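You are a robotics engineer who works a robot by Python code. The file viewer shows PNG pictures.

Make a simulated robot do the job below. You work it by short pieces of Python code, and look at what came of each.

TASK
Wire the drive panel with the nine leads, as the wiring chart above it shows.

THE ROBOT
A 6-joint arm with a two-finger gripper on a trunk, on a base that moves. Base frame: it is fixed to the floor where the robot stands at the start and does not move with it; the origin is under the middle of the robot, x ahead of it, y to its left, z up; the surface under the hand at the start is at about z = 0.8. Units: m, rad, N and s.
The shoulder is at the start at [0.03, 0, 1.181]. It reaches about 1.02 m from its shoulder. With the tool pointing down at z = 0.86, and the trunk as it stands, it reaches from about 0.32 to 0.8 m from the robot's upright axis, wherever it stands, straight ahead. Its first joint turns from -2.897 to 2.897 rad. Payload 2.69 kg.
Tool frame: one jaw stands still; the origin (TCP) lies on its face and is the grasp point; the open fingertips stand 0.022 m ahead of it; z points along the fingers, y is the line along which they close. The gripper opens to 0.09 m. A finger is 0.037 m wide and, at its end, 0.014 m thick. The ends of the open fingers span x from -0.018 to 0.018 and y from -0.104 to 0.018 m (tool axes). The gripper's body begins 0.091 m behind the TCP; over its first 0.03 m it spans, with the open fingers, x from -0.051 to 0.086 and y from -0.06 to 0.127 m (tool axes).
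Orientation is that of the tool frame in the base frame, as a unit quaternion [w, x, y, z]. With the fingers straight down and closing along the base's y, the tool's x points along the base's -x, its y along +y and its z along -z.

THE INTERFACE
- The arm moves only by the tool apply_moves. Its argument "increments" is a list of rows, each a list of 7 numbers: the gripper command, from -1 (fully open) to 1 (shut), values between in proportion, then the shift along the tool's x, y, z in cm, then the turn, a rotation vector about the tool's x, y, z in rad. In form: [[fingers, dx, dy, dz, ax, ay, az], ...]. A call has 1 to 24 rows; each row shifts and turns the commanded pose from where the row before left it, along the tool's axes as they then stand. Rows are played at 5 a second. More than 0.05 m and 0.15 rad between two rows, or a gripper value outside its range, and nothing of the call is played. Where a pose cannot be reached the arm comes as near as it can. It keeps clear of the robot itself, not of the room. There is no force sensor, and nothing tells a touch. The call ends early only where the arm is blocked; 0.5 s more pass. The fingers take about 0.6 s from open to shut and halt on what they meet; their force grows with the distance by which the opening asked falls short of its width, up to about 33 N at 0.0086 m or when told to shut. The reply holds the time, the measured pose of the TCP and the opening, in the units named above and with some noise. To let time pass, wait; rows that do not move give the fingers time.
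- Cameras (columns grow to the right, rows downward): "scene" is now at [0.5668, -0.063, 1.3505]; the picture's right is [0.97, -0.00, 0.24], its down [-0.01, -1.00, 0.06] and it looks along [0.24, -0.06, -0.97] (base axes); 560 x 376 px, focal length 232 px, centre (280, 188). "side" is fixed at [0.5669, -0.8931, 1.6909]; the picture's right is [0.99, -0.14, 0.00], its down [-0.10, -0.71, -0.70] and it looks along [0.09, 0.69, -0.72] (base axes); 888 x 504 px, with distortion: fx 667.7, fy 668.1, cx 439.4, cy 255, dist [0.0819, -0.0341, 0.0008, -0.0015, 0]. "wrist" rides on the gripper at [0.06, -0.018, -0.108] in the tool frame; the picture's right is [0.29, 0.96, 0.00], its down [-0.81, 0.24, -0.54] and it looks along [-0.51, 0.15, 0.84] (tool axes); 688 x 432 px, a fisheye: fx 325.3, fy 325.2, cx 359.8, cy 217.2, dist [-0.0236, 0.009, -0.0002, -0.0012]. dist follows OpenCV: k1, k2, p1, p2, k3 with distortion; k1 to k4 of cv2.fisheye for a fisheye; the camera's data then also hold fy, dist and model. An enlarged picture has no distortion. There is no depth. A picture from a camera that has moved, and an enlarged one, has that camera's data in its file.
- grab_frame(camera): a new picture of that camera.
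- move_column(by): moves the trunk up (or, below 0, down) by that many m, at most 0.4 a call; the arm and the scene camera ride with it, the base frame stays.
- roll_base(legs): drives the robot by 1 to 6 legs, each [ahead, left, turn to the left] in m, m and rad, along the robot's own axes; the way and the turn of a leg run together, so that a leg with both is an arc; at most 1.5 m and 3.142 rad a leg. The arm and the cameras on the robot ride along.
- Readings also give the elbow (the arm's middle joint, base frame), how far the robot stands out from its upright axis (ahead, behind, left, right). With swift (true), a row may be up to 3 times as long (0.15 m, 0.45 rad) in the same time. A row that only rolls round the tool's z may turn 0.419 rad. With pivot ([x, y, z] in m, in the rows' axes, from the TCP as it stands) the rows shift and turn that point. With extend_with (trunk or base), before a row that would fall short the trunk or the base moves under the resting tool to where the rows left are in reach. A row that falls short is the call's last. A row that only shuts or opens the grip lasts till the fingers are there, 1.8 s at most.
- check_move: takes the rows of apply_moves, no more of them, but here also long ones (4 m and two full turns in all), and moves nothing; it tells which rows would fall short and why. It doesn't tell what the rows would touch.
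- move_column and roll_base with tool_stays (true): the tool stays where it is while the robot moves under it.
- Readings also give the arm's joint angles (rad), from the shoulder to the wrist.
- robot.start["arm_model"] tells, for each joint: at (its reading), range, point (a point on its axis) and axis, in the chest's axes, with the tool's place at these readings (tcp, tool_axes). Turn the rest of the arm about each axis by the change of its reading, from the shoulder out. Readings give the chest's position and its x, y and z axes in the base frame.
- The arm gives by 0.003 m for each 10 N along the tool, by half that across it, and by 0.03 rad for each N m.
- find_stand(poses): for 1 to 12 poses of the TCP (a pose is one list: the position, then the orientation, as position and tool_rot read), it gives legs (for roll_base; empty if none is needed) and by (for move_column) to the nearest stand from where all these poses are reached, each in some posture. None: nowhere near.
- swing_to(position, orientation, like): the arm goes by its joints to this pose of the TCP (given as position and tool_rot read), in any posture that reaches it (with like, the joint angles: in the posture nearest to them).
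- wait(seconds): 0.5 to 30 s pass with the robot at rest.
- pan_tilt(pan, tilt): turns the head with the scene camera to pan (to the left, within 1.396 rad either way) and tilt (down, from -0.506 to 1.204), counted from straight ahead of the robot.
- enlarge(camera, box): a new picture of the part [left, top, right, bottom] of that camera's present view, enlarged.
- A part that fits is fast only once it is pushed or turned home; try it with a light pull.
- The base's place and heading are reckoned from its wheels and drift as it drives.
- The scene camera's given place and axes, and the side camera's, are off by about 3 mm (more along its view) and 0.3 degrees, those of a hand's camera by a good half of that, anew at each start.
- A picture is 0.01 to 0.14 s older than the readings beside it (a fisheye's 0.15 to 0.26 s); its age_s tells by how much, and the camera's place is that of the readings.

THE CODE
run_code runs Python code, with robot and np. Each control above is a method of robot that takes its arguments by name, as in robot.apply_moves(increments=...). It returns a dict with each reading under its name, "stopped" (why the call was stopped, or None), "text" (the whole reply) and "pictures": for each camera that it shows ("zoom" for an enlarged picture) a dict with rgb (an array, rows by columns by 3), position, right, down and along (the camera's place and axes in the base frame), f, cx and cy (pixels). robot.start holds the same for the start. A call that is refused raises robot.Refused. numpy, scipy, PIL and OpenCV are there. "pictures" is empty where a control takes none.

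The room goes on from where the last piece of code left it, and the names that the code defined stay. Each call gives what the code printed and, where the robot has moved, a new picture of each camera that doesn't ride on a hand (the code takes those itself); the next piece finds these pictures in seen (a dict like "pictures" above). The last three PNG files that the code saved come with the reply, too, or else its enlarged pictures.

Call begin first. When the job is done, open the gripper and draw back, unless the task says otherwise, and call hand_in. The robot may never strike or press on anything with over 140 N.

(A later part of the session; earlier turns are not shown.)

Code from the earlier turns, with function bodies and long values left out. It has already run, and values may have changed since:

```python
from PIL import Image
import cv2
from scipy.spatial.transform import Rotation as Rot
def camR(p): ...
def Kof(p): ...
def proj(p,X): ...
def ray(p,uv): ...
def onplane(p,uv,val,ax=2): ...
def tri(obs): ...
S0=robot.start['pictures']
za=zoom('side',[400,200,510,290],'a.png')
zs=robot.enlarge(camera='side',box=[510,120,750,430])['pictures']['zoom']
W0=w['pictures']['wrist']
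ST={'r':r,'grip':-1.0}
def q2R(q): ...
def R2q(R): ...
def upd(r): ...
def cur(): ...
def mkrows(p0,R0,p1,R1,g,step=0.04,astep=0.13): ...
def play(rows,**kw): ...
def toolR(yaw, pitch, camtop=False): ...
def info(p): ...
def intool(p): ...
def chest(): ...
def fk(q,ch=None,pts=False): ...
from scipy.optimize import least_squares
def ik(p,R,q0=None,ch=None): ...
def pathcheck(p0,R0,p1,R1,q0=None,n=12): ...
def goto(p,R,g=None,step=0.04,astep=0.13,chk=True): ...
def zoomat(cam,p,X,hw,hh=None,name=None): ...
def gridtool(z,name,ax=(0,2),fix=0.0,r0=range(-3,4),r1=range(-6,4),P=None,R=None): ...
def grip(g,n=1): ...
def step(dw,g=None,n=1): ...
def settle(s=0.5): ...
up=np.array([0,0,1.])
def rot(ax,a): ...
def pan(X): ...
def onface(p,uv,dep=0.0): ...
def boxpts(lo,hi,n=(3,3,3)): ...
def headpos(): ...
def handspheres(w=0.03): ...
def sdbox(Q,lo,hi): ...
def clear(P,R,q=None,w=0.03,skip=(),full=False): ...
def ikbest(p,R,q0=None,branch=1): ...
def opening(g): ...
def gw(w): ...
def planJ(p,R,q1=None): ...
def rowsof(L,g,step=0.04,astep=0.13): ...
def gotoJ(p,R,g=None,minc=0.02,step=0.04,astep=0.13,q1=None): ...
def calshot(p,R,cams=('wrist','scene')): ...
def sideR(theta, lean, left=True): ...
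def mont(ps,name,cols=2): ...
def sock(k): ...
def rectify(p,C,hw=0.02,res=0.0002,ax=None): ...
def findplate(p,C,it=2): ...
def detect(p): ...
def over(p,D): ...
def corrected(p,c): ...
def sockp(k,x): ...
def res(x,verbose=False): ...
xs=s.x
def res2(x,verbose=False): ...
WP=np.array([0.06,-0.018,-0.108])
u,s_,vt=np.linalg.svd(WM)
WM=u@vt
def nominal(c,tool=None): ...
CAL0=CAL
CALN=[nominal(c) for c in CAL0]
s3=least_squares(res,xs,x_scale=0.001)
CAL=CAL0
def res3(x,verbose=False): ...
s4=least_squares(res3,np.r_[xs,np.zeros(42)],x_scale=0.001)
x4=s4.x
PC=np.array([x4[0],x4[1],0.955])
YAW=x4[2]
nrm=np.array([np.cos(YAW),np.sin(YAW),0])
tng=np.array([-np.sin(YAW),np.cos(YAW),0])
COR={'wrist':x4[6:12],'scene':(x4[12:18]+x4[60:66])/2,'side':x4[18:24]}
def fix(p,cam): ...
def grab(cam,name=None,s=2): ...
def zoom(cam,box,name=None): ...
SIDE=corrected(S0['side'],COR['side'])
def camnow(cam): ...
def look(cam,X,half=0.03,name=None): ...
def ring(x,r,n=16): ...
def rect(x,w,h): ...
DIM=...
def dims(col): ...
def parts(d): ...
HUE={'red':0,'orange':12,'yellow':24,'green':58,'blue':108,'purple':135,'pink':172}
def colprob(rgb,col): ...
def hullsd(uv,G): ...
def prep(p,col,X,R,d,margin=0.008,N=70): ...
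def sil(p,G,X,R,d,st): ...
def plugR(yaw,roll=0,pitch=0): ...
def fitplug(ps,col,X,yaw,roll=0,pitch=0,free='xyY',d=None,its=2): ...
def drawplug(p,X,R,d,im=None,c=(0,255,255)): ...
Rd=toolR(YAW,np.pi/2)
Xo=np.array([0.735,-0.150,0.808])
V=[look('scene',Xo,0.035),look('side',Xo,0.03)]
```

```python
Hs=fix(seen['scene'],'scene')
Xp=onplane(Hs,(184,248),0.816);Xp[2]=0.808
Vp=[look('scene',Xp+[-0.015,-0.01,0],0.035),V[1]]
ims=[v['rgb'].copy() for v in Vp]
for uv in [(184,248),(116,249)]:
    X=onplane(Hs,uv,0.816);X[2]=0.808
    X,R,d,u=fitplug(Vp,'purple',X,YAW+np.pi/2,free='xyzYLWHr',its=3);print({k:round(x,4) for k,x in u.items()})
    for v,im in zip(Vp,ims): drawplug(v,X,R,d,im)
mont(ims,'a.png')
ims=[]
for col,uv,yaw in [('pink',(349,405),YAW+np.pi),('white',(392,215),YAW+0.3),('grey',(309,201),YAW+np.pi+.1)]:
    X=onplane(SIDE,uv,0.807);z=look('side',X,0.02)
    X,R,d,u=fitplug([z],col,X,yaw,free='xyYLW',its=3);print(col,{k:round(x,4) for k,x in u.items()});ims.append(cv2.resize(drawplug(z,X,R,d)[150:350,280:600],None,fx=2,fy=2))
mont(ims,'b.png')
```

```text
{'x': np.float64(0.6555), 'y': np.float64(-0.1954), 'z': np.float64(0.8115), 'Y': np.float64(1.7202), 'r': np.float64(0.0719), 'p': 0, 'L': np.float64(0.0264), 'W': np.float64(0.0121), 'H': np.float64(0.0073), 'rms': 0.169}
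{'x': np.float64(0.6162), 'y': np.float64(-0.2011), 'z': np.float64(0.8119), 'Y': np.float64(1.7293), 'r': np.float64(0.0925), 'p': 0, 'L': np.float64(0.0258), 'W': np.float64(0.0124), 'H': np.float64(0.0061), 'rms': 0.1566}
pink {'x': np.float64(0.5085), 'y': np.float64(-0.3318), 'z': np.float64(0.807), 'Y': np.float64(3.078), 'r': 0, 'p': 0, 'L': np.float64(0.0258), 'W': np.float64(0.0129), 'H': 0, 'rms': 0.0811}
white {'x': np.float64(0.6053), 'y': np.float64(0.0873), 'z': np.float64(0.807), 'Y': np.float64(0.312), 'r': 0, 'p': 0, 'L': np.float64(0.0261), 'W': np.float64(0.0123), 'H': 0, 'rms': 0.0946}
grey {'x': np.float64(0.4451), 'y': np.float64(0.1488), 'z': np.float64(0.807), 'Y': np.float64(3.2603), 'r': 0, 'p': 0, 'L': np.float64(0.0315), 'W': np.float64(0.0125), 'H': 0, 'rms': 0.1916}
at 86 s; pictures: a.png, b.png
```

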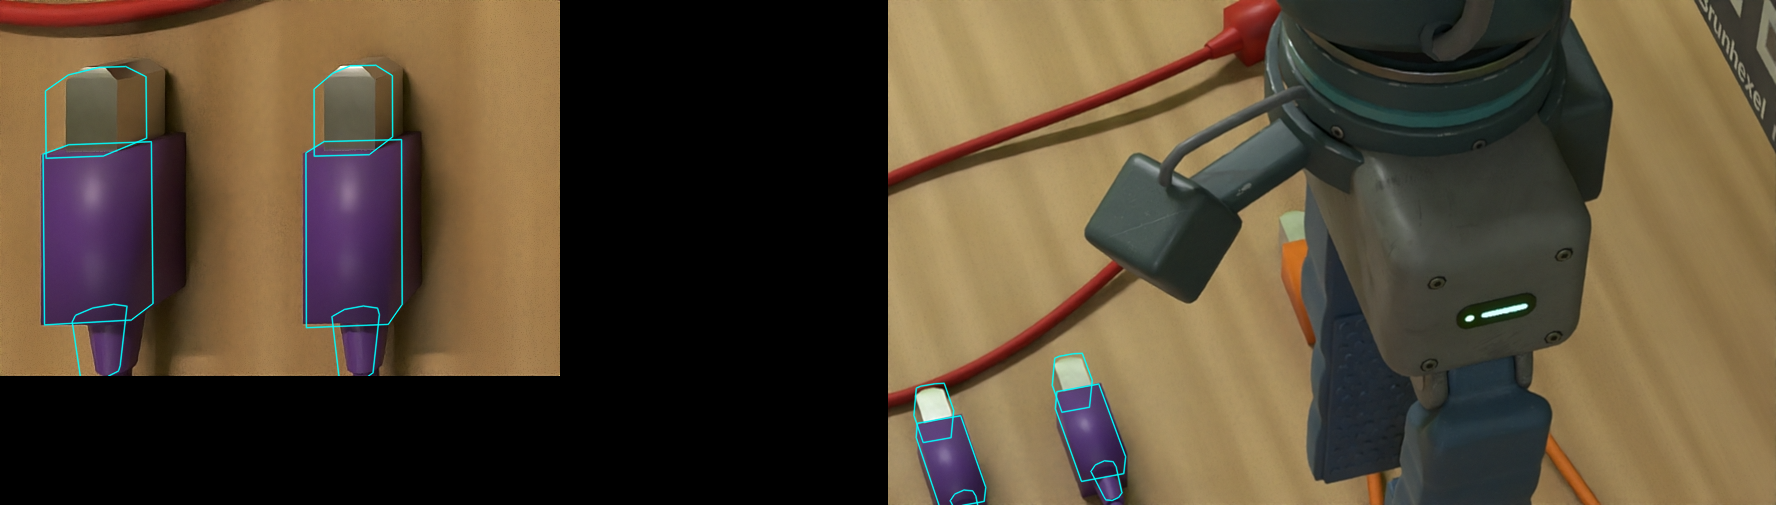

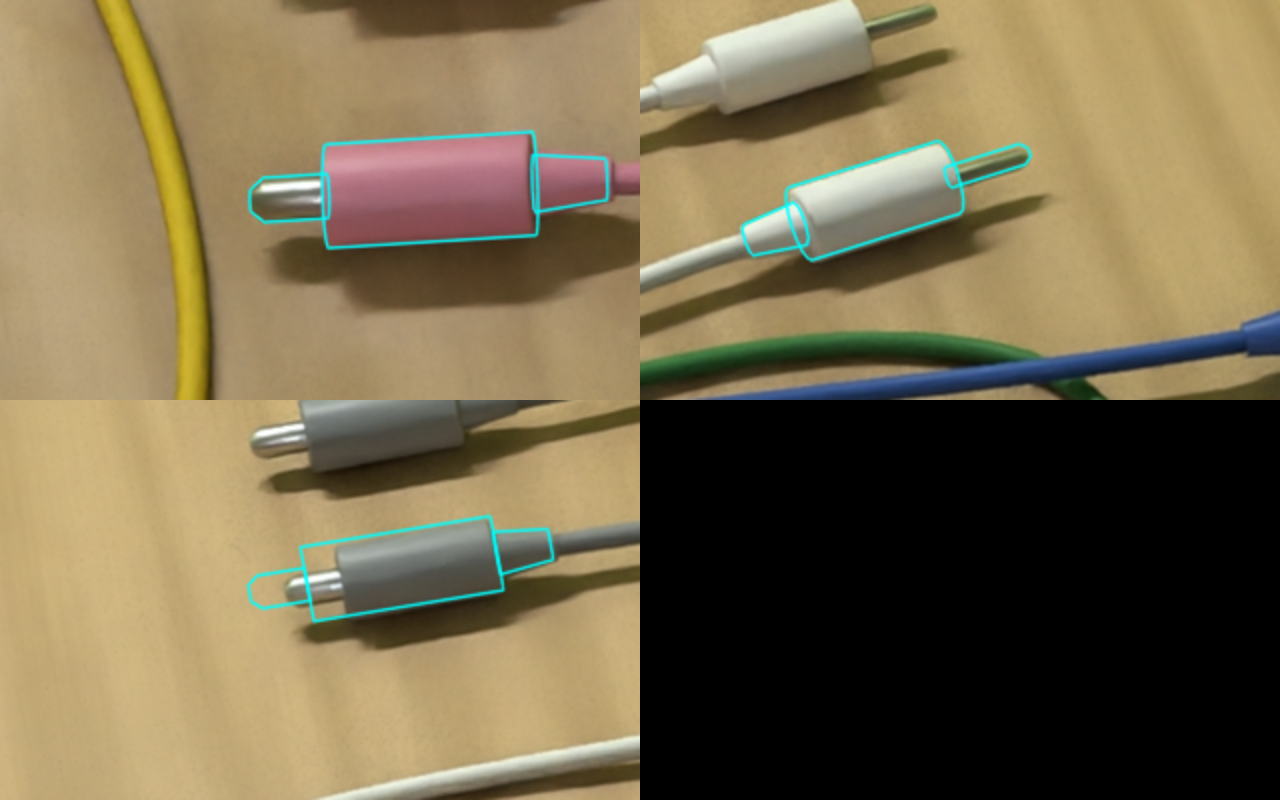

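```python
p=Vp[0]
b1=onplane(p,(186,133),0.8);b2=onplane(p,(186,286),0.8);print(np.linalg.norm(b1-b2))
for H in (0.015,0.016,0.018,0.02): print(H,proj(p,[b1+[0,0,H],b2+[0,0,H]]).round(1).tolist(),np.linalg.norm(onplane(p,(42,325),0.8+H)-onplane(p,(117,325),0.8+H)))
print('metal',[np.linalg.norm(onplane(p,a,0.814)-onplane(p,b,0.814)) for a,b in [((66,150),(117,150)),((90,152),(90,78)),((90,152),(92,66)),((78,67),(105,67))]])
def colprob(rgb,col):
    f=cv2.GaussianBlur(rgb.astype(np.float32),(0,0),0.7)+6;u=np.log(f[...,0]/f[...,1]);v=np.log(f[...,2]/f[...,1]);g=f[...,1]
    sg=lambda x:1/(1+np.exp(-np.clip(x/0.04,-30,30)))
    if col=='purple': return sg(v+0.2)*sg(u-0.08)
    if col=='blue': return sg(-u-0.25)*sg(v-0.05)*sg(v-u-0.75)
    if col=='green': return sg(-u-0.15)*sg(-v-0.25)
    if col=='red': return sg(u-0.8)*sg(v+0.7)
    if col=='orange': return sg(u-0.55)*sg(-v-0.5)
    if col=='yellow': return sg(-v-1.25)*sg(0.55-u)*sg(u+0.05)
    if col=='pink': return sg(u-0.3)*sg(v+0.3)
    if col=='white': return sg(v+0.33)*sg(0.17-np.abs(u))*sg((g-90)/250)
    if col=='grey': return sg(v+0.3)*sg(0.14-np.abs(u))
ims=[v['rgb'].copy() for v in Vp]
for uv in [(184,248),(116,249)]:
    X=onplane(Hs,uv,0.816);X[2]=0.808
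    X,R,d,u=fitplug(Vp,'purple',X,YAW+np.pi/2,free='xyzYLWHr',its=3);print({k:round(float(x),4) for k,x in u.items()})
    for v,im in zip(Vp,ims): drawplug(v,X,R,d,im)
mont([ims[0],ims[1][300:,:400]],'a.png')
```

```text
0.02577388158314714
0.015 [[126.4, 155.2], [126.3, 325.2]] 0.011351261756070501
0.016 [[122.0, 156.9], [121.8, 328.1]] 0.011267967913823437
0.018 [[112.9, 160.2], [112.7, 334.1]] 0.01110138022932953
0.02 [[103.5, 163.7], [103.3, 340.3]] 0.010934792544835505
metal [np.float64(0.007792469836060602), np.float64(0.011330662979534917), np.float64(0.013170928762649897), np.float64(0.004129415207426397)]
{'x': 0.6556, 'y': -0.1953, 'z': 0.8084, 'Y': 1.7192, 'r': 0.0286, 'p': 0.0, 'L': 0.0266, 'W': 0.0131, 'H': 0.0141, 'rms': 0.091}
{'x': 0.6164, 'y': -0.201, 'z': 0.8084, 'Y': 1.7204, 'r': -0.0005, 'p': 0.0, 'L': 0.0262, 'W': 0.0136, 'H': 0.0135, 'rms': 0.0672}
at 86 s; pictures: a.png
```

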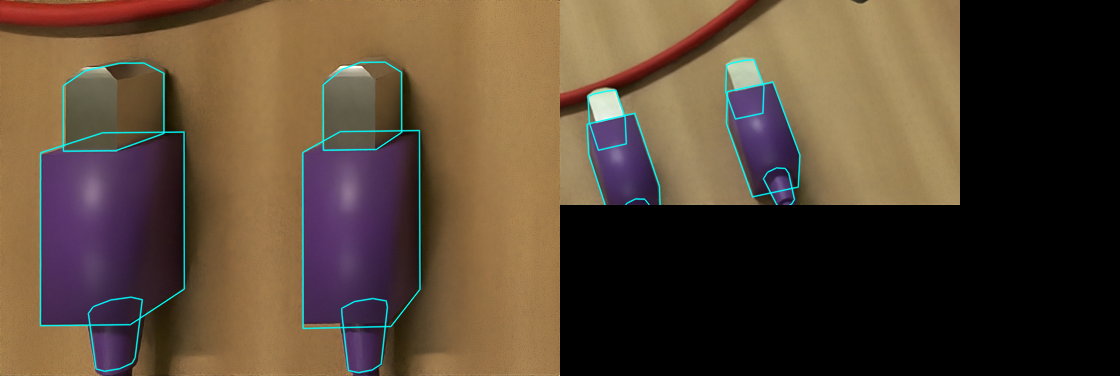

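```python
DIM['sq']=dict(L=.026,W=.013,H=.015,l=.013,w=.008,h=.0117)
DIM['pink']=dict(L=.026,W=.013,l=.0095,w=.0055);DIM['grey']=dict(DIM['pink']);DIM['white']=dict(L=.026,W=.012,l=.014,w=.0035)
def hover(X,h=0.09,yaw=None):
    R=toolR(YAW if yaw is None else yaw,np.pi/2);P=np.array([X[0],X[1],0.8+h])-R[:,1]*0.115
    gotoJ(P,R);settle()
Xb=onplane(SIDE,(438,238),0.8075);print(Xb)
zsb=look('side',Xb,0.02)
hover(Xb)
hb=look('scene',Xb,0.03)
X,R,d,u=fitplug([hb,zsb],'blue',Xb,YAW,free='xyzYr');print({k:round(float(x),4) for k,x in u.items()})
X,R,d,u=fitplug([hb],'blue',Xb,YAW,free='xyY');print({k:round(float(x),4) for k,x in u.items()})
mont([drawplug(hb,X,R,d),drawplug(zsb,X,R,d)[60:436,160:720]],'a.png')
PL=(X,R,d,u)
```

```text
[0.6879 0.0043 0.8075]
{'x': 0.6893, 'y': 0.0081, 'z': 0.8072, 'Y': 0.1501, 'r': 0.0807, 'p': 0.0, 'L': 0.026, 'W': 0.013, 'H': 0.015, 'rms': 0.2946}
{'x': 0.6893, 'y': 0.0074, 'z': 0.8075, 'Y': 0.1345, 'r': 0.0, 'p': 0.0, 'L': 0.026, 'W': 0.013, 'H': 0.015, 'rms': 0.2396}
at 88 s; pictures: scene, side, a.png
```

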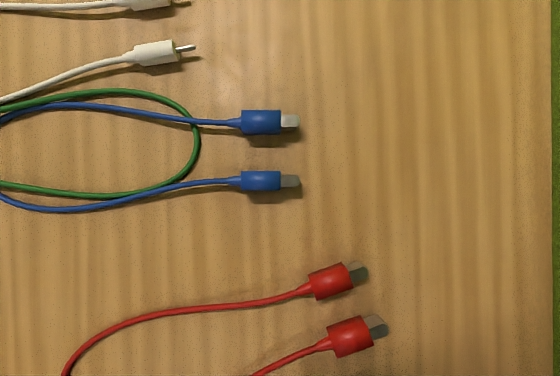

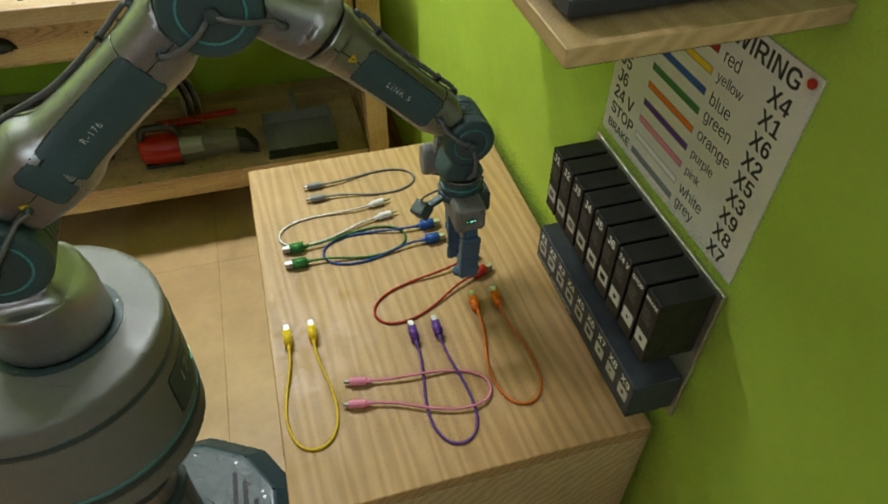

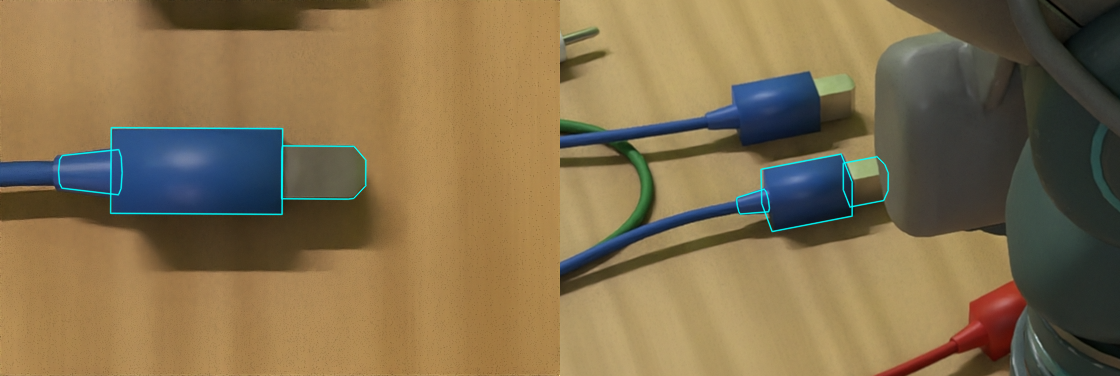

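```python
def leanR(yaw,a,theta=np.pi/2):
    h=np.array([np.cos(yaw),np.sin(yaw),0]);return rot(h,a)@toolR(yaw,theta)
def relrows(dw,drot=None,g=None,n=1,R=None):
    R=cur()[1] if R is None else R;g=ST['grip'] if g is None else g
    return [[float(g)]+[float(x) for x in 100*R.T@np.array(dw)/n]+[0,0,0]]*n
def touch(maxd=0.014,st=0.001):
    zs=[cur()[0][2]];c=0
    while c<maxd:
        step([0,0,-st]);r=settle();zs.append(r['position'][2]);c+=st
        if len(zs)>3 and zs[-4]-zs[-1]<0.0012 and zs[-2]-zs[-1]<0.0004: break
    return zs
def lowest(R,w):
    S,N=handspheres(w);z=(S[:,:3]@R.T)[:,2]-S[:,3];i=np.argmin(z);return z[i],N[i]
print(leanR(YAW,0.3)[:,2]@tng)
spot=np.array([0.70,0.14,0])
for a,th in [(30,90),(45,90),(40,55),(0,45)]:
    R=leanR(YAW,np.radians(a),np.radians(th));lo,nm=lowest(R,0.018)
    gotoJ(spot+[0,0,0.8-lo+0.05],R,gw(0.018));goto(spot+[0,0,0.8-lo+0.009],R);settle()
    zs=touch();print(a,th,nm,'model',round(0.8-lo,4),np.round(zs,4),ST['r']['opening'])
    step([0,0,0.04])
```

```text
0.29552020666133955
30 90 tip model 0.8253 [0.8354 0.8346 0.8327 0.8315 0.8305 0.8294 0.8286 0.8269 0.8268 0.8272 0.827 ] 0.0173
45 90 tip model 0.8294 [0.8379 0.8373 0.8367 0.8345 0.834  0.8337 0.8335] 0.0167
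40 55 tip model 0.8323 [0.8423 0.8409 0.8412 0.8391 0.8389 0.8367 0.8367 0.8363 0.8376] 0.0173
Traceback (most recent call last):
  File "code32", line 19, in <module>
    gotoJ(spot+[0,0,0.8-lo+0.05],R,gw(0.018));goto(spot+[0,0,0.8-lo+0.009],R);settle()
    ~~~~~^^^^^^^^^^^^^^^^^^^^^^^^^^^^^^^^^^^^
  File "code21", line 79, in gotoJ
    if c[1]<min(minc,cs[0][1]-0.002): raise Exception(f'clearance {c}')
                                      ^^^^^^^^^^^^^^^^^^^^^^^^^^^^^^^^^
Exception: clearance (('fixed', 'table'), -0.0235)
at 123 s; pictures: scene, side
```

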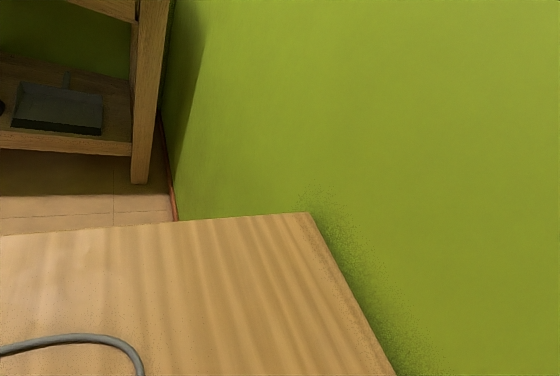

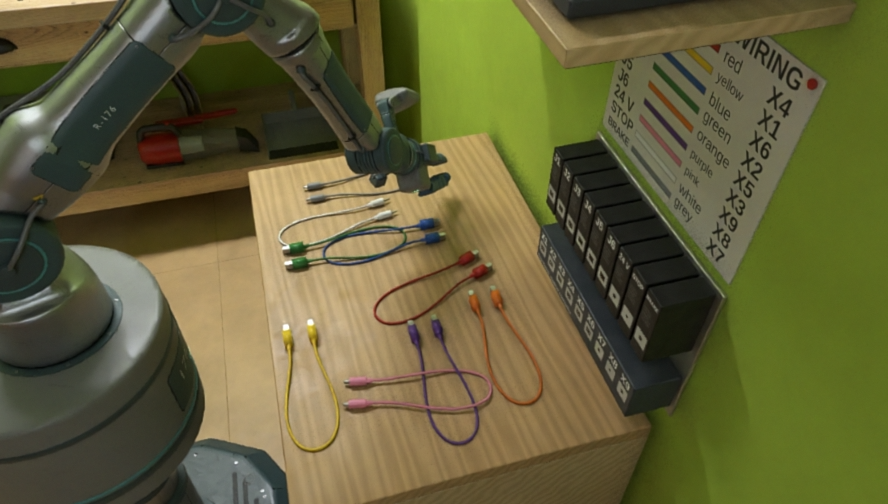

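```python
_hs=handspheres
def handspheres(w=0.03):
    S,N=_hs(w)
    yc=-(w+0.007);zc=-0.083+np.sqrt(0.0926**2-(0.048+yc)**2);ang=np.arcsin((0.048+yc)/0.0926)-np.arcsin((0.048-0.0245)/0.0926)
    hy,hz=-0.039+0.048,0.0086+0.083;y=-0.048+hy*np.cos(ang)+hz*np.sin(ang);z=-0.083-hy*np.sin(ang)+hz*np.cos(ang)
    return np.r_[S,[[x,y,z,0] for x in(-.015,.015)]],N+['heel']*2
def fine(p,R,g=None,tol=0.0008,n=4):
    if g is not None: ST['grip']=g
    for i in range(n):
        P,Q=cur();e=np.array(p)-P;er=Rot.from_matrix(Q.T@R).as_rotvec()
        if np.linalg.norm(e)<tol and np.linalg.norm(er)<0.012 and i>0: break
        k=1.0 if np.linalg.norm(e)>0.003 else 0.7
        play(mkrows(P,Q,P+k*e,Q@Rot.from_rotvec(er*(1 if np.linalg.norm(er)>0.02 else 0.7)).as_matrix(),ST['grip'],0.015,0.08));settle()
    return np.array(p)-cur()[0]
def pickpose(X,yaw,a,W,H,prot=0.007,gap=0.0015,c=0.0005,rnd=False):
    R=leanR(yaw,a);h=-R[:,0];l=np.cross(up,h);C=np.array([X[0],X[1],0.8+H/2])
    T=C+R[:,1]*W/2 if rnd else C+l*W/2+up*H/2
    T=T+R[:,1]*gap
    F=T+R[:,2]*(T[2]-0.8-c)/np.cos(a)
    return F-0.022*R[:,2]-(prot+0.018)*h,R
X,Rp,d,u=PL
P,R=pickpose(X,u['Y'],np.radians(16),0.013,0.015)
print(P,clear(P,R,ikbest(P,R),0.018,full=True))
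goto(cur()[0]+[0,0,0.08],cur()[1])
gotoJ(P-R[:,2]*0.06,R,gw(0.018));print(fine(P-R[:,2]*0.025,R))
a_=look('wrist',X-0.013*Rp[:,0],0.04)
mont([drawplug(a_,X,Rp,d)],'a.png')
```

```text
[0.6637 0.0101 0.8216] [(('fixed', 'table'), 0.0005), (('tip', 'table'), 0.0013), (('heel', 'table'), 0.0024), (('mov', 'table'), 0.0128)]
[-0.0006  0.0005  0.0007]
at 131 s; pictures: scene, side, a.png
```

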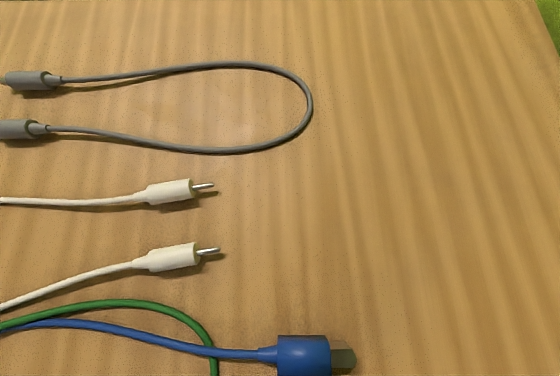

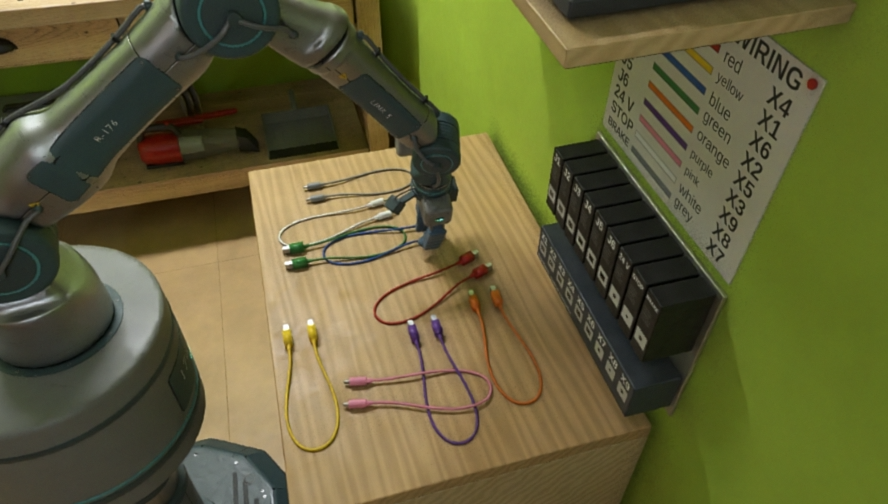

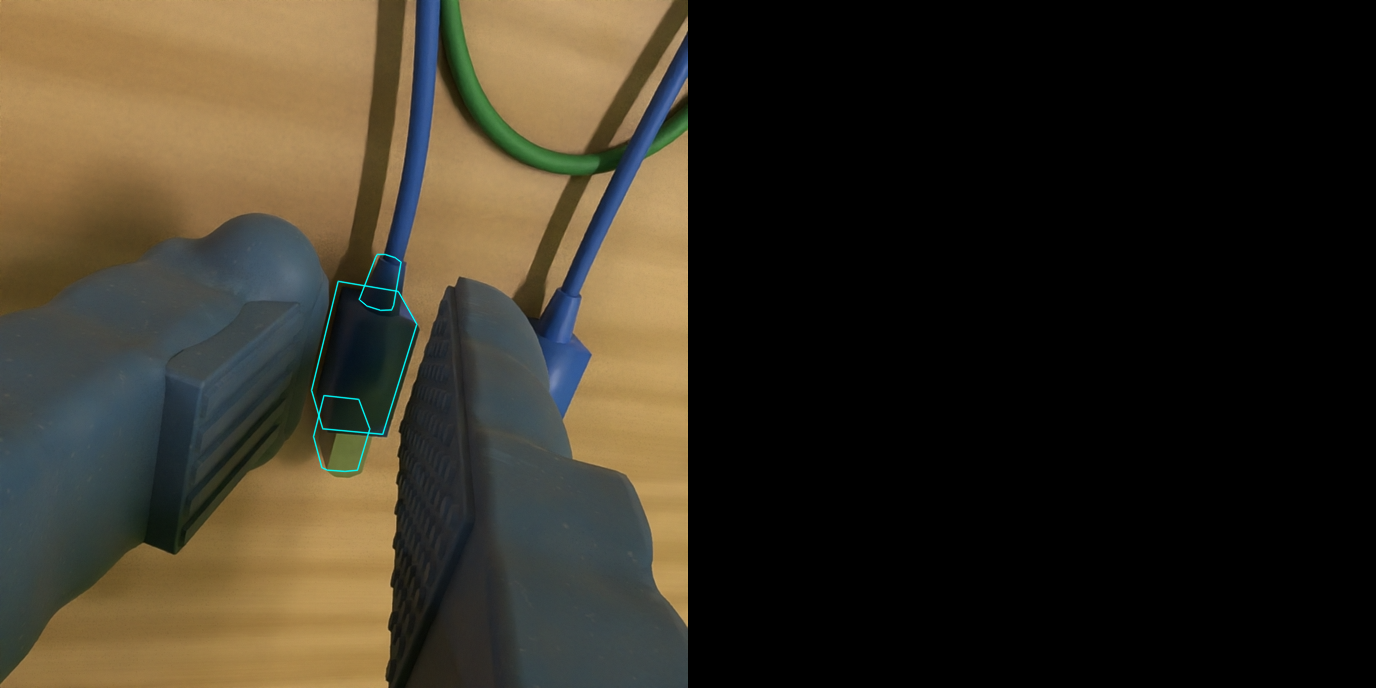

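```python
P2=P+0.0007*tng+0.0007*nrm
print(fine(P2,R,tol=0.0006),cur()[0])
ims=[look('wrist',X-0.013*Rp[:,0],0.03)['rgb']]
for w_ in (0.012,0.008,0.0):
    r=grip(gw(w_),2);print(w_,r['opening'],r['position'])
ims.append(look('wrist',X-0.013*Rp[:,0],0.03)['rgb'])
r=step([0,0,0.03],n=3);settle();print(r['opening'])
Xh=X+[0,0,0.03]
W_=look('wrist',Xh-0.013*Rp[:,0],0.03);ims.append(W_['rgb'])
mont([cv2.resize(i,(460,460),interpolation=cv2.INTER_AREA) for i in ims],'a.png',3)
S_=look('side',Xh,0.03,'b.png')
```

```text
[-0.0012  0.0003 -0.0017] [0.6655 0.0106 0.8233]
0.012 0.0138 [0.6642, 0.0107, 0.8215]
0.008 0.0127 [0.6643, 0.0104, 0.8216]
0.0 0.0124 [0.665, 0.0095, 0.8213]
0.0124
at 139 s; pictures: scene, side, a.png, b.png
```

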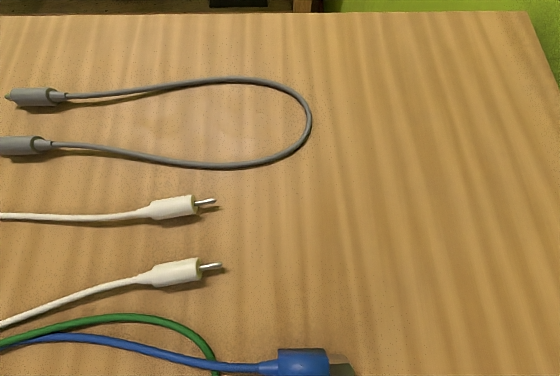

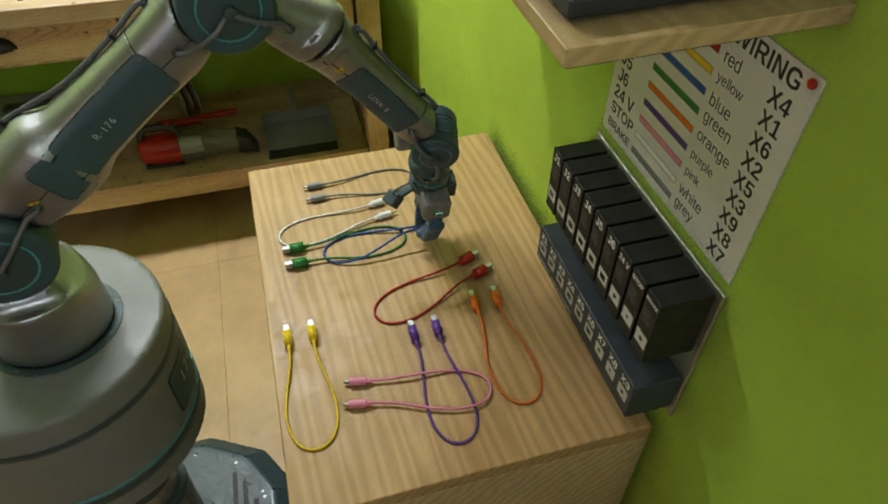

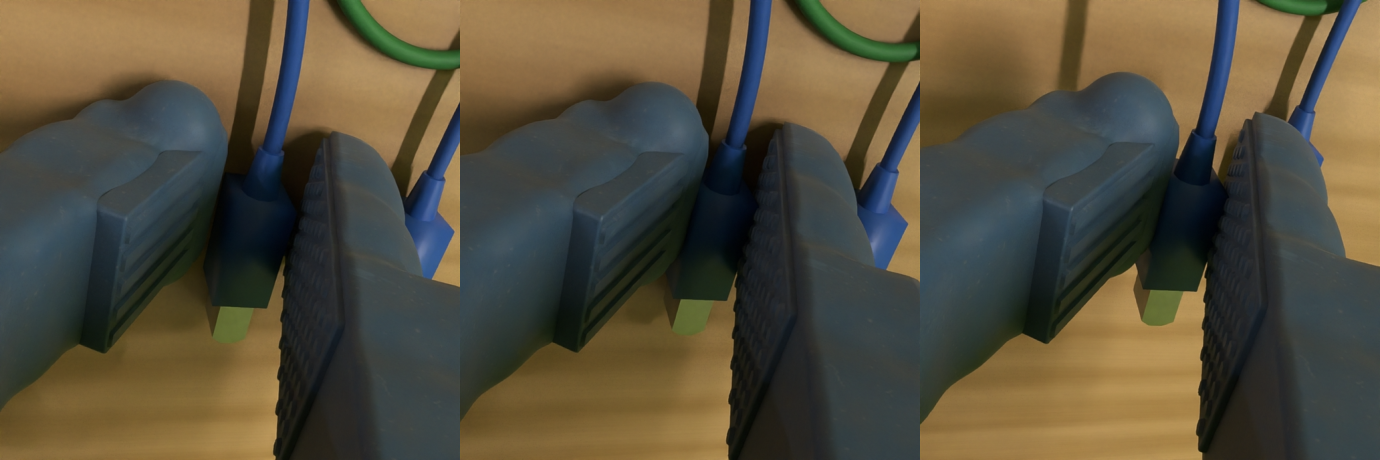

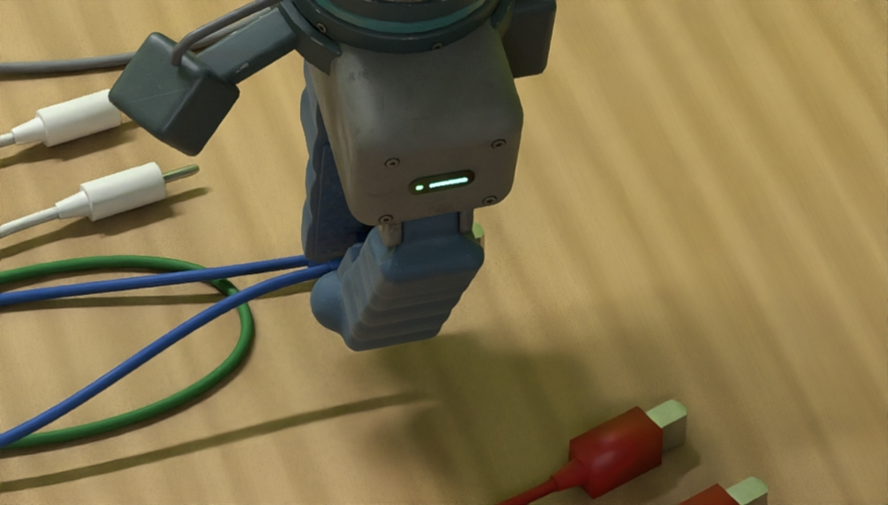

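```python
Pb,Rb=cur();GR0=(Rb.T@(X+[0,0,0.03]-Pb),Rb.T@Rp)
r=step([0,0,0.07],n=4)
ims=[look('side',np.array([0.6,0.02,0.84]),0.16)['rgb']]
R1=sideR(np.pi/2,np.radians(16))
r=gotoJ([0.66,-0.02,0.93],R1,step=0.02,astep=0.1);settle()
ims.append(look('side',np.array([0.6,0.02,0.84]),0.16)['rgb'])
mont(ims,'a.png',1);print(r['opening'],r['joint angles'],GR0)
```

```text
0.0124 [-0.564, 1.129, 0.0, 1.253, -0.979, 1.721, 0.946] (array([-0.026 , -0.0103,  0.0107]), array([[-1.    ,  0.0063,  0.0061],
       [ 0.0077,  0.9605,  0.2782],
       [-0.0041,  0.2782, -0.9605]]))
at 146 s; pictures: scene, side, a.png
```

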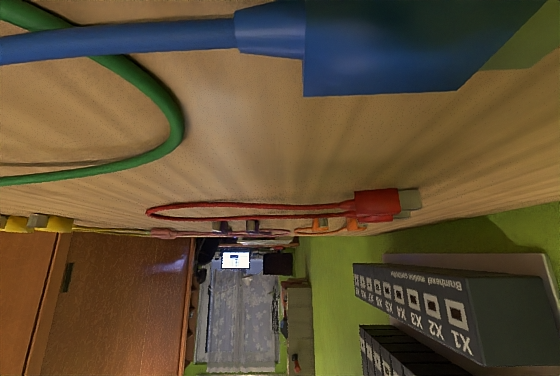

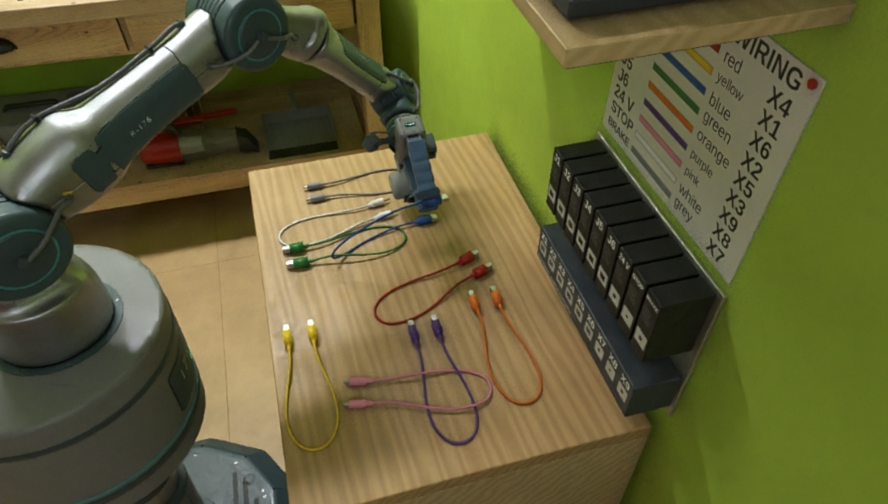

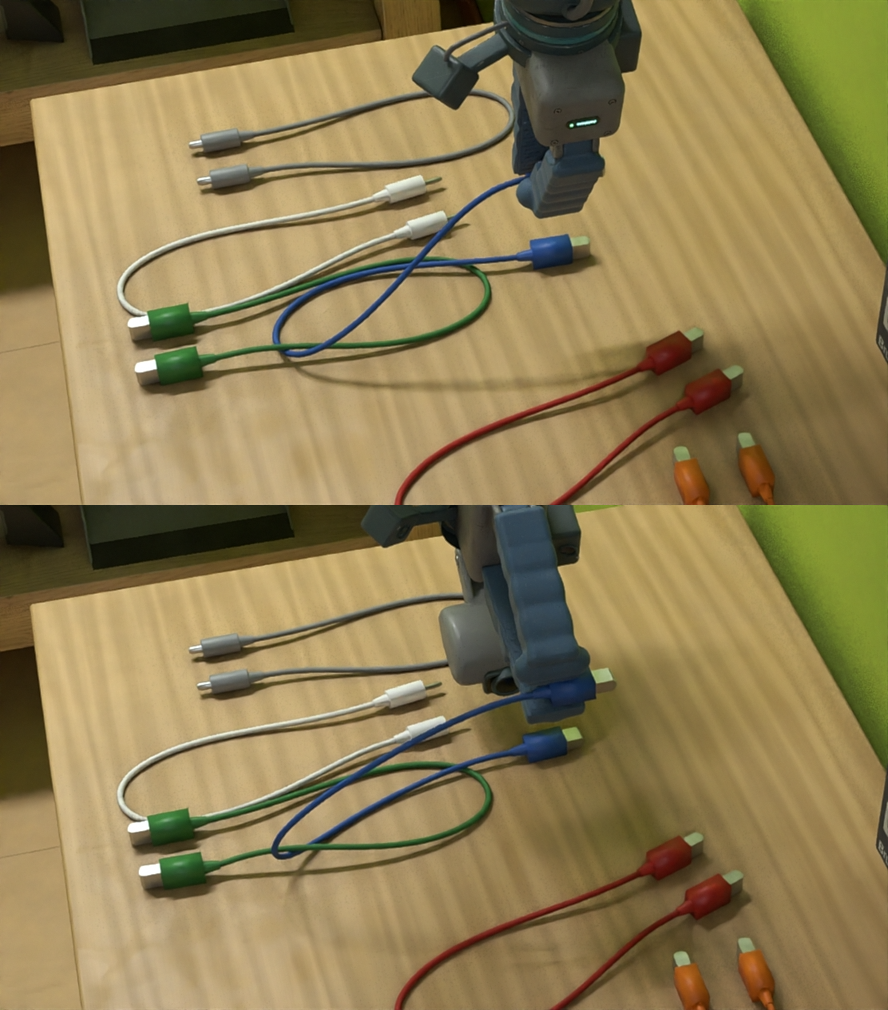

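```python
ims=[]
for z in (1.012,1.08):
    r=goto([0.66,-0.02,z],R1,step=0.02);settle(1.5)
    ims.append(look('side',np.array([0.6,0.0,0.92]),0.16)['rgb'])
mont(ims,'a.png',1)
```

```text
at 152 s; pictures: scene, side, a.png
```

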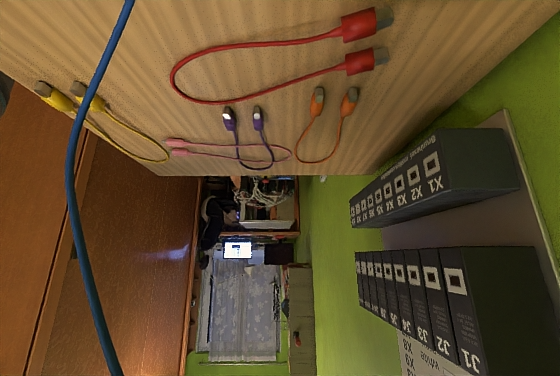

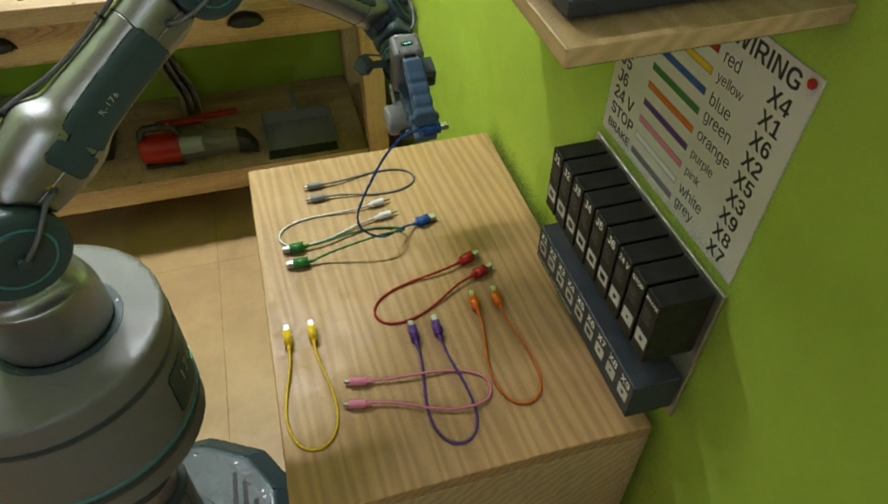

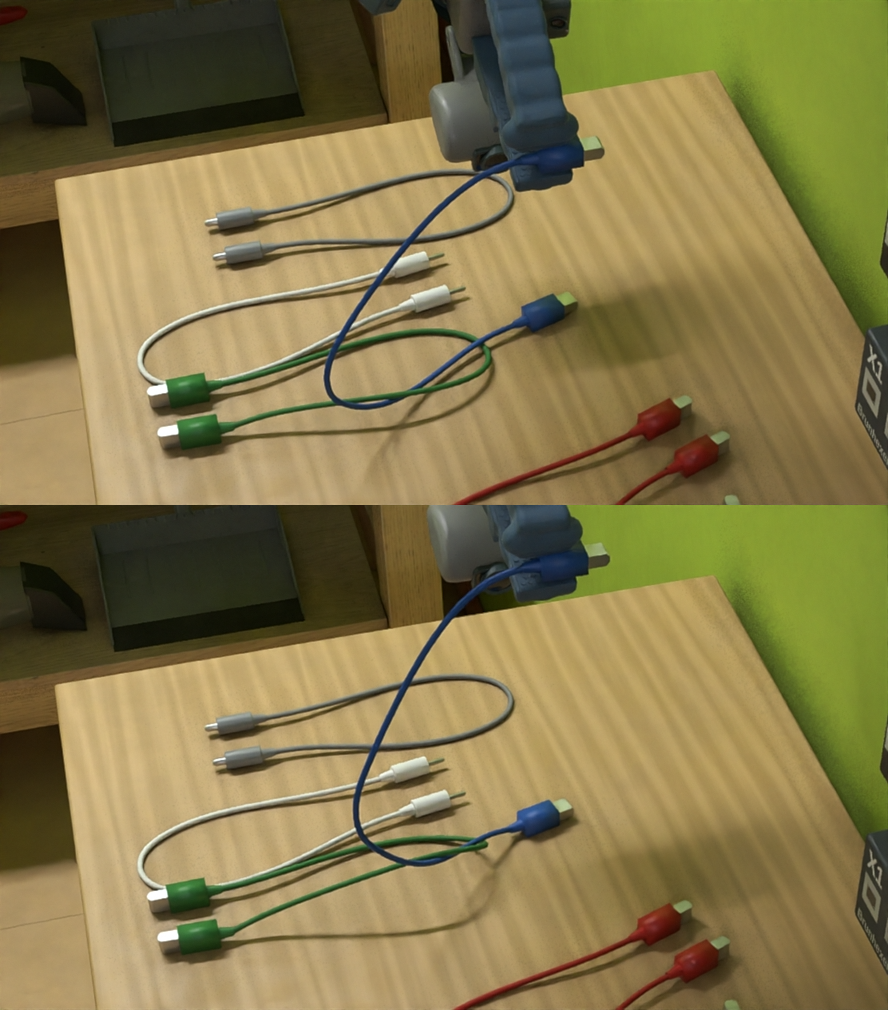

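```python
z=zoom('side',[330,195,450,265],'a.png')
Image.fromarray(np.hstack([np.array(Image.fromarray(za['rgb'][100:350,:300]).resize((600,500))),np.array(Image.fromarray(zsb['rgb'][150:400,:300]).resize((600,500)))])).save('b.png')
```

```text
at 152 s; pictures: a.png, b.png
```

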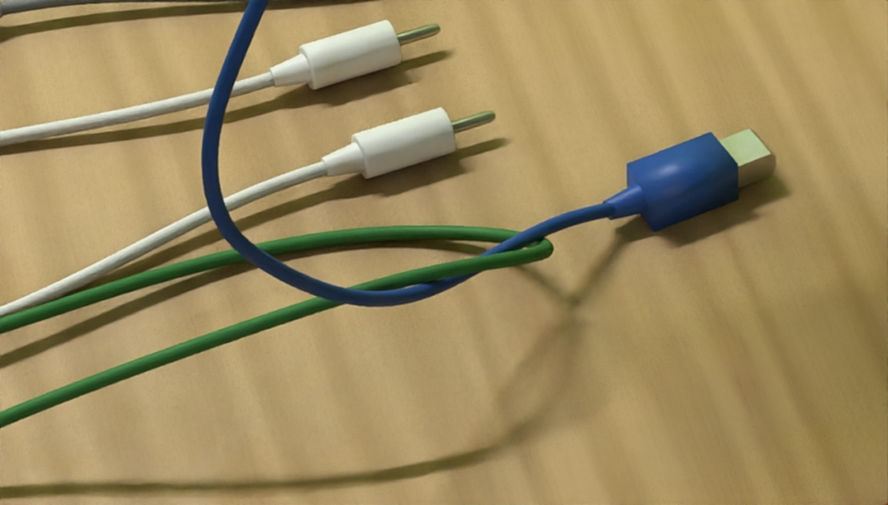

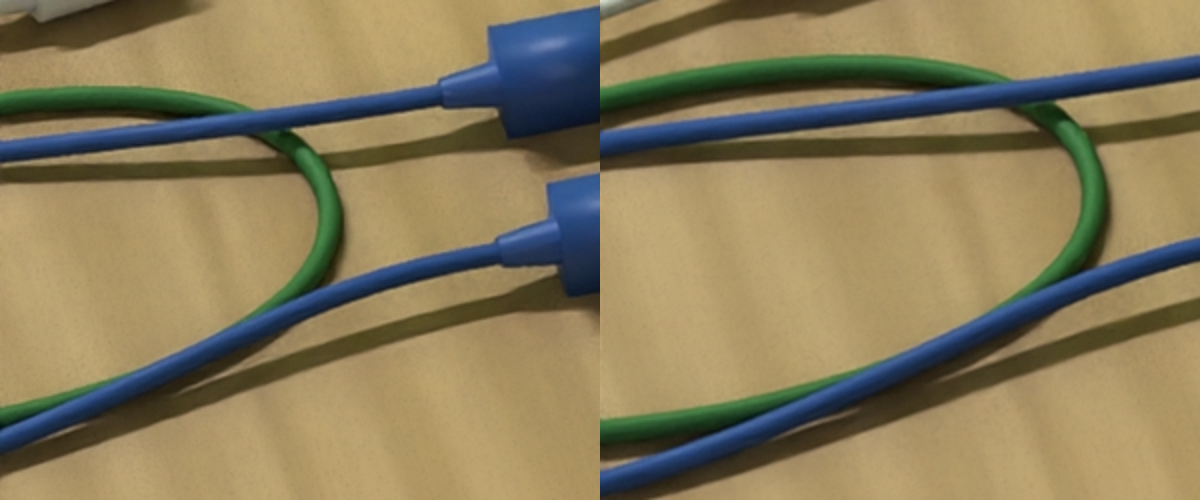

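```python
ims=[]
for p_ in ([0.66,-0.10,1.13],[0.66,-0.13,1.22]):
    r=goto(p_,R1,step=0.012);settle(1.0)
    ims.append(look('side',np.array([0.6,-0.03,0.95]),0.2)['rgb'])
mont(ims,'a.png',1)
```

```text
at 159 s; pictures: scene, side, a.png
```

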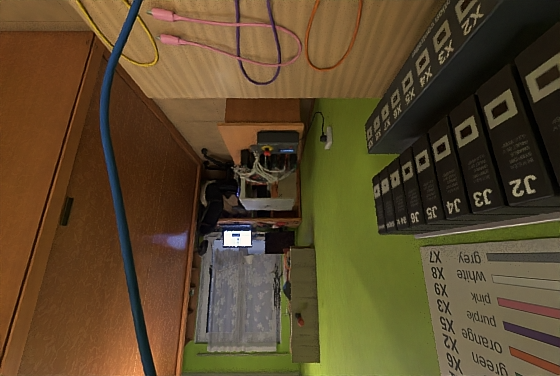

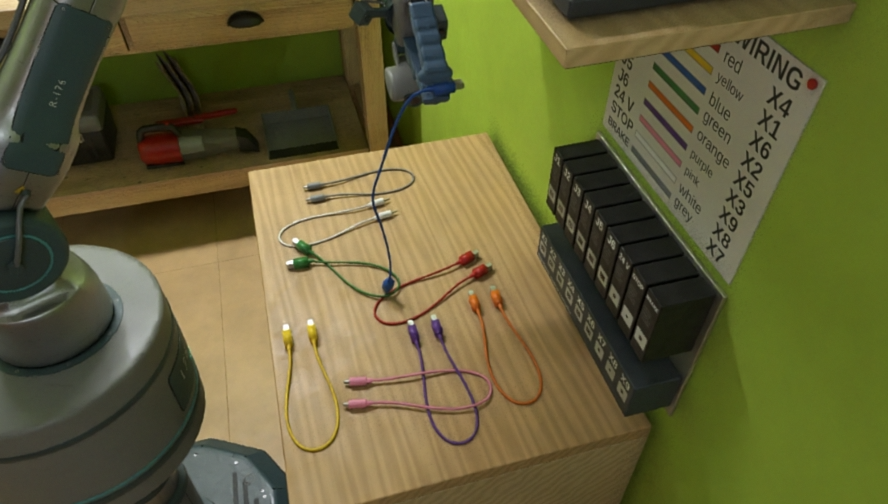

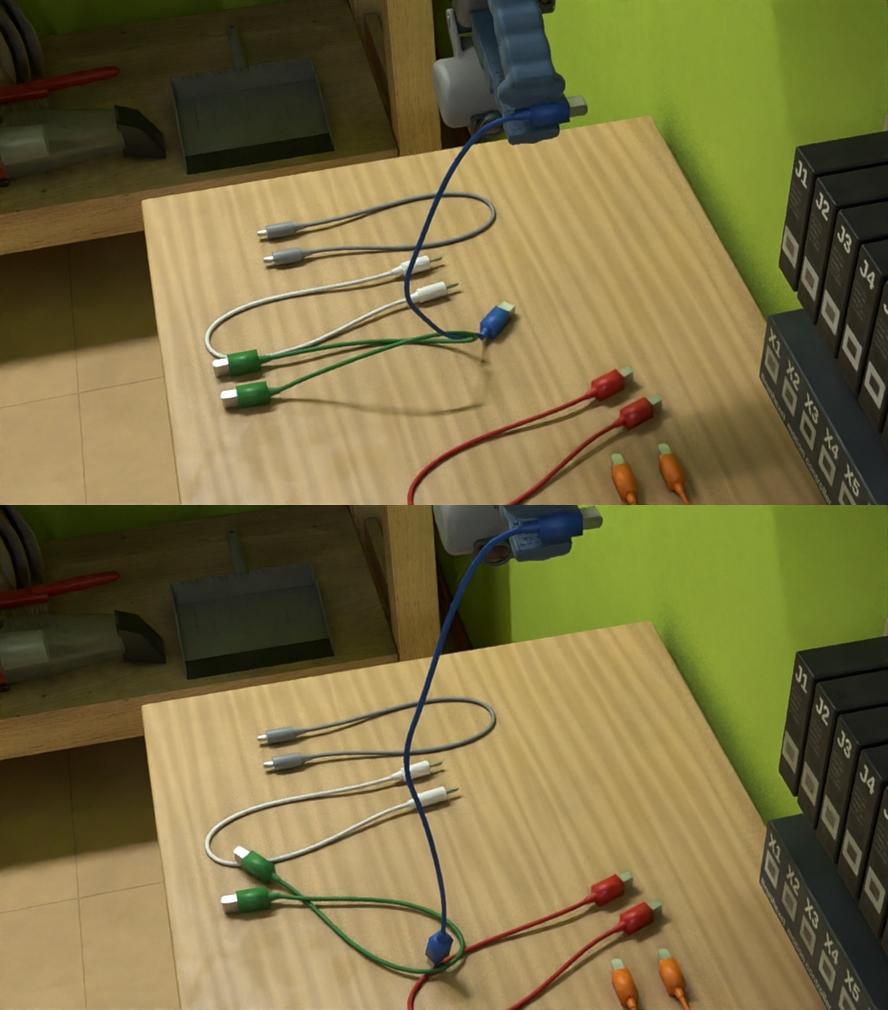

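```python
def pw(d,r_,z): X=PC+d*nrm+r_*tng;X[2]=z;return X
def path(W,g=None,step=0.03,astep=0.12,minc=0.012,go=True,skip=()):
    g=ST['grip'] if g is None else g
    P,R=cur();q=np.array(ST['r']['joint angles']);rows=[];worst=(None,9);w=max(opening(g),ST['r']['opening']);c0=clear(P,R,q,w,skip)[1];ms=9
    for P1,R1 in W:
        P1=np.array(P1,float);rv=Rot.from_matrix(R.T@R1).as_rotvec();n=max(2,int(max(np.linalg.norm(P1-P)/0.025,np.linalg.norm(rv)/0.1)))
        for i in range(1,n+1):
            Pi=P+(P1-P)*i/n;Ri=R@Rot.from_rotvec(rv*i/n).as_matrix();q2,e=ik(Pi,Ri,q)
            if e>0.001 or np.abs(q2-q).max()>0.7: raise Exception(f'path fails near {pan(Pi)} q {q2} e {e:.4f}')
            q=q2;c=clear(Pi,Ri,q,w,skip);ms=min(ms,abs(q[5]))
            if c[1]<worst[1]: worst=c
        rows+=mkrows(P,R,P1,R1,g,step,astep);P,R=P1,R1
    if not go: return q,worst,ms
    if worst[1]<min(minc,c0-0.002): raise Exception(f'clearance {worst}')
    ST['grip']=g
    return play(rows)
D=np.radians
def view(X,half,name='a.png'): return look('side',np.array(X,float),half,name)
W=[(cur()[0]+[0,0,0.05],R1),(pw(-0.2,0.35,1.27),leanR(YAW,D(-30),D(45))),(pw(-0.06,0.52,1.26),leanR(YAW,D(0),D(25)))]
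print(path(W,go=False))
W2=[(pw(-0.06,0.52,1.15),leanR(YAW,D(0),D(40))),(pw(-0.07,0.51,1.03),leanR(YAW,D(0),D(75))),(pw(-0.06,0.48,0.92),leanR(YAW,D(10),D(90)))]
print(path(W+W2,go=False))
path(W,step=0.02);settle(2)
ims=[view(pw(-0.1,0.5,0.92),0.2,None)['rgb']]
path(W2,step=0.015);settle(1)
ims.append(view(pw(-0.15,0.5,0.84),0.14,None)['rgb']);mont(ims,'a.png',1)
```

```text
(array([-0.668 ,  0.4804,  0.    ,  1.4229, -1.2818,  0.6199,  1.5401]), (('wrist', 'shelf'), -0.0037), np.float64(0.6199394297845523))
(array([-0.3978,  1.0754,  0.    ,  0.8905,  0.1814,  1.1138,  0.3171]), (('wrist', 'shelf'), -0.0037), np.float64(0.5948968882857533))
Traceback (most recent call last):
  File "code39", line 24, in <module>
    path(W,step=0.02);settle(2)
    ~~~~^^^^^^^^^^^^^
  File "code39", line 15, in path
    if worst[1]<min(minc,c0-0.002): raise Exception(f'clearance {worst}')
                                    ^^^^^^^^^^^^^^^^^^^^^^^^^^^^^^^^^^^^^
Exception: clearance (('wrist', 'shelf'), -0.0037)
at 159 s; pictures: none, as the robot has not moved
```

```python
W=[(cur()[0]+[0,0,0.04],R1),(pw(-0.22,0.35,1.255),leanR(YAW,D(-30),D(25))),(pw(-0.07,0.52,1.25),leanR(YAW,D(0),D(18)))]
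W2=[(pw(-0.07,0.52,1.15),leanR(YAW,D(0),D(35))),(pw(-0.07,0.51,1.02),leanR(YAW,D(0),D(70))),(pw(-0.06,0.48,0.92),leanR(YAW,D(10),D(90)))]
print(path(W+W2,go=False))
path(W,step=0.02);settle(2)
ims=[view(pw(-0.1,0.5,0.92),0.2,None)['rgb']]
path(W2,step=0.015);settle(1)
ims.append(view(pw(-0.15,0.5,0.84),0.14,None)['rgb']);mont(ims,'a.png',1)
```

```text
(array([-0.3978,  1.0754,  0.    ,  0.8905,  0.1814,  1.1138,  0.3171]), (('wrist', 'shelf'), 0.013), np.float64(0.5647597376526574))
at 174 s; pictures: scene, side, a.png
```

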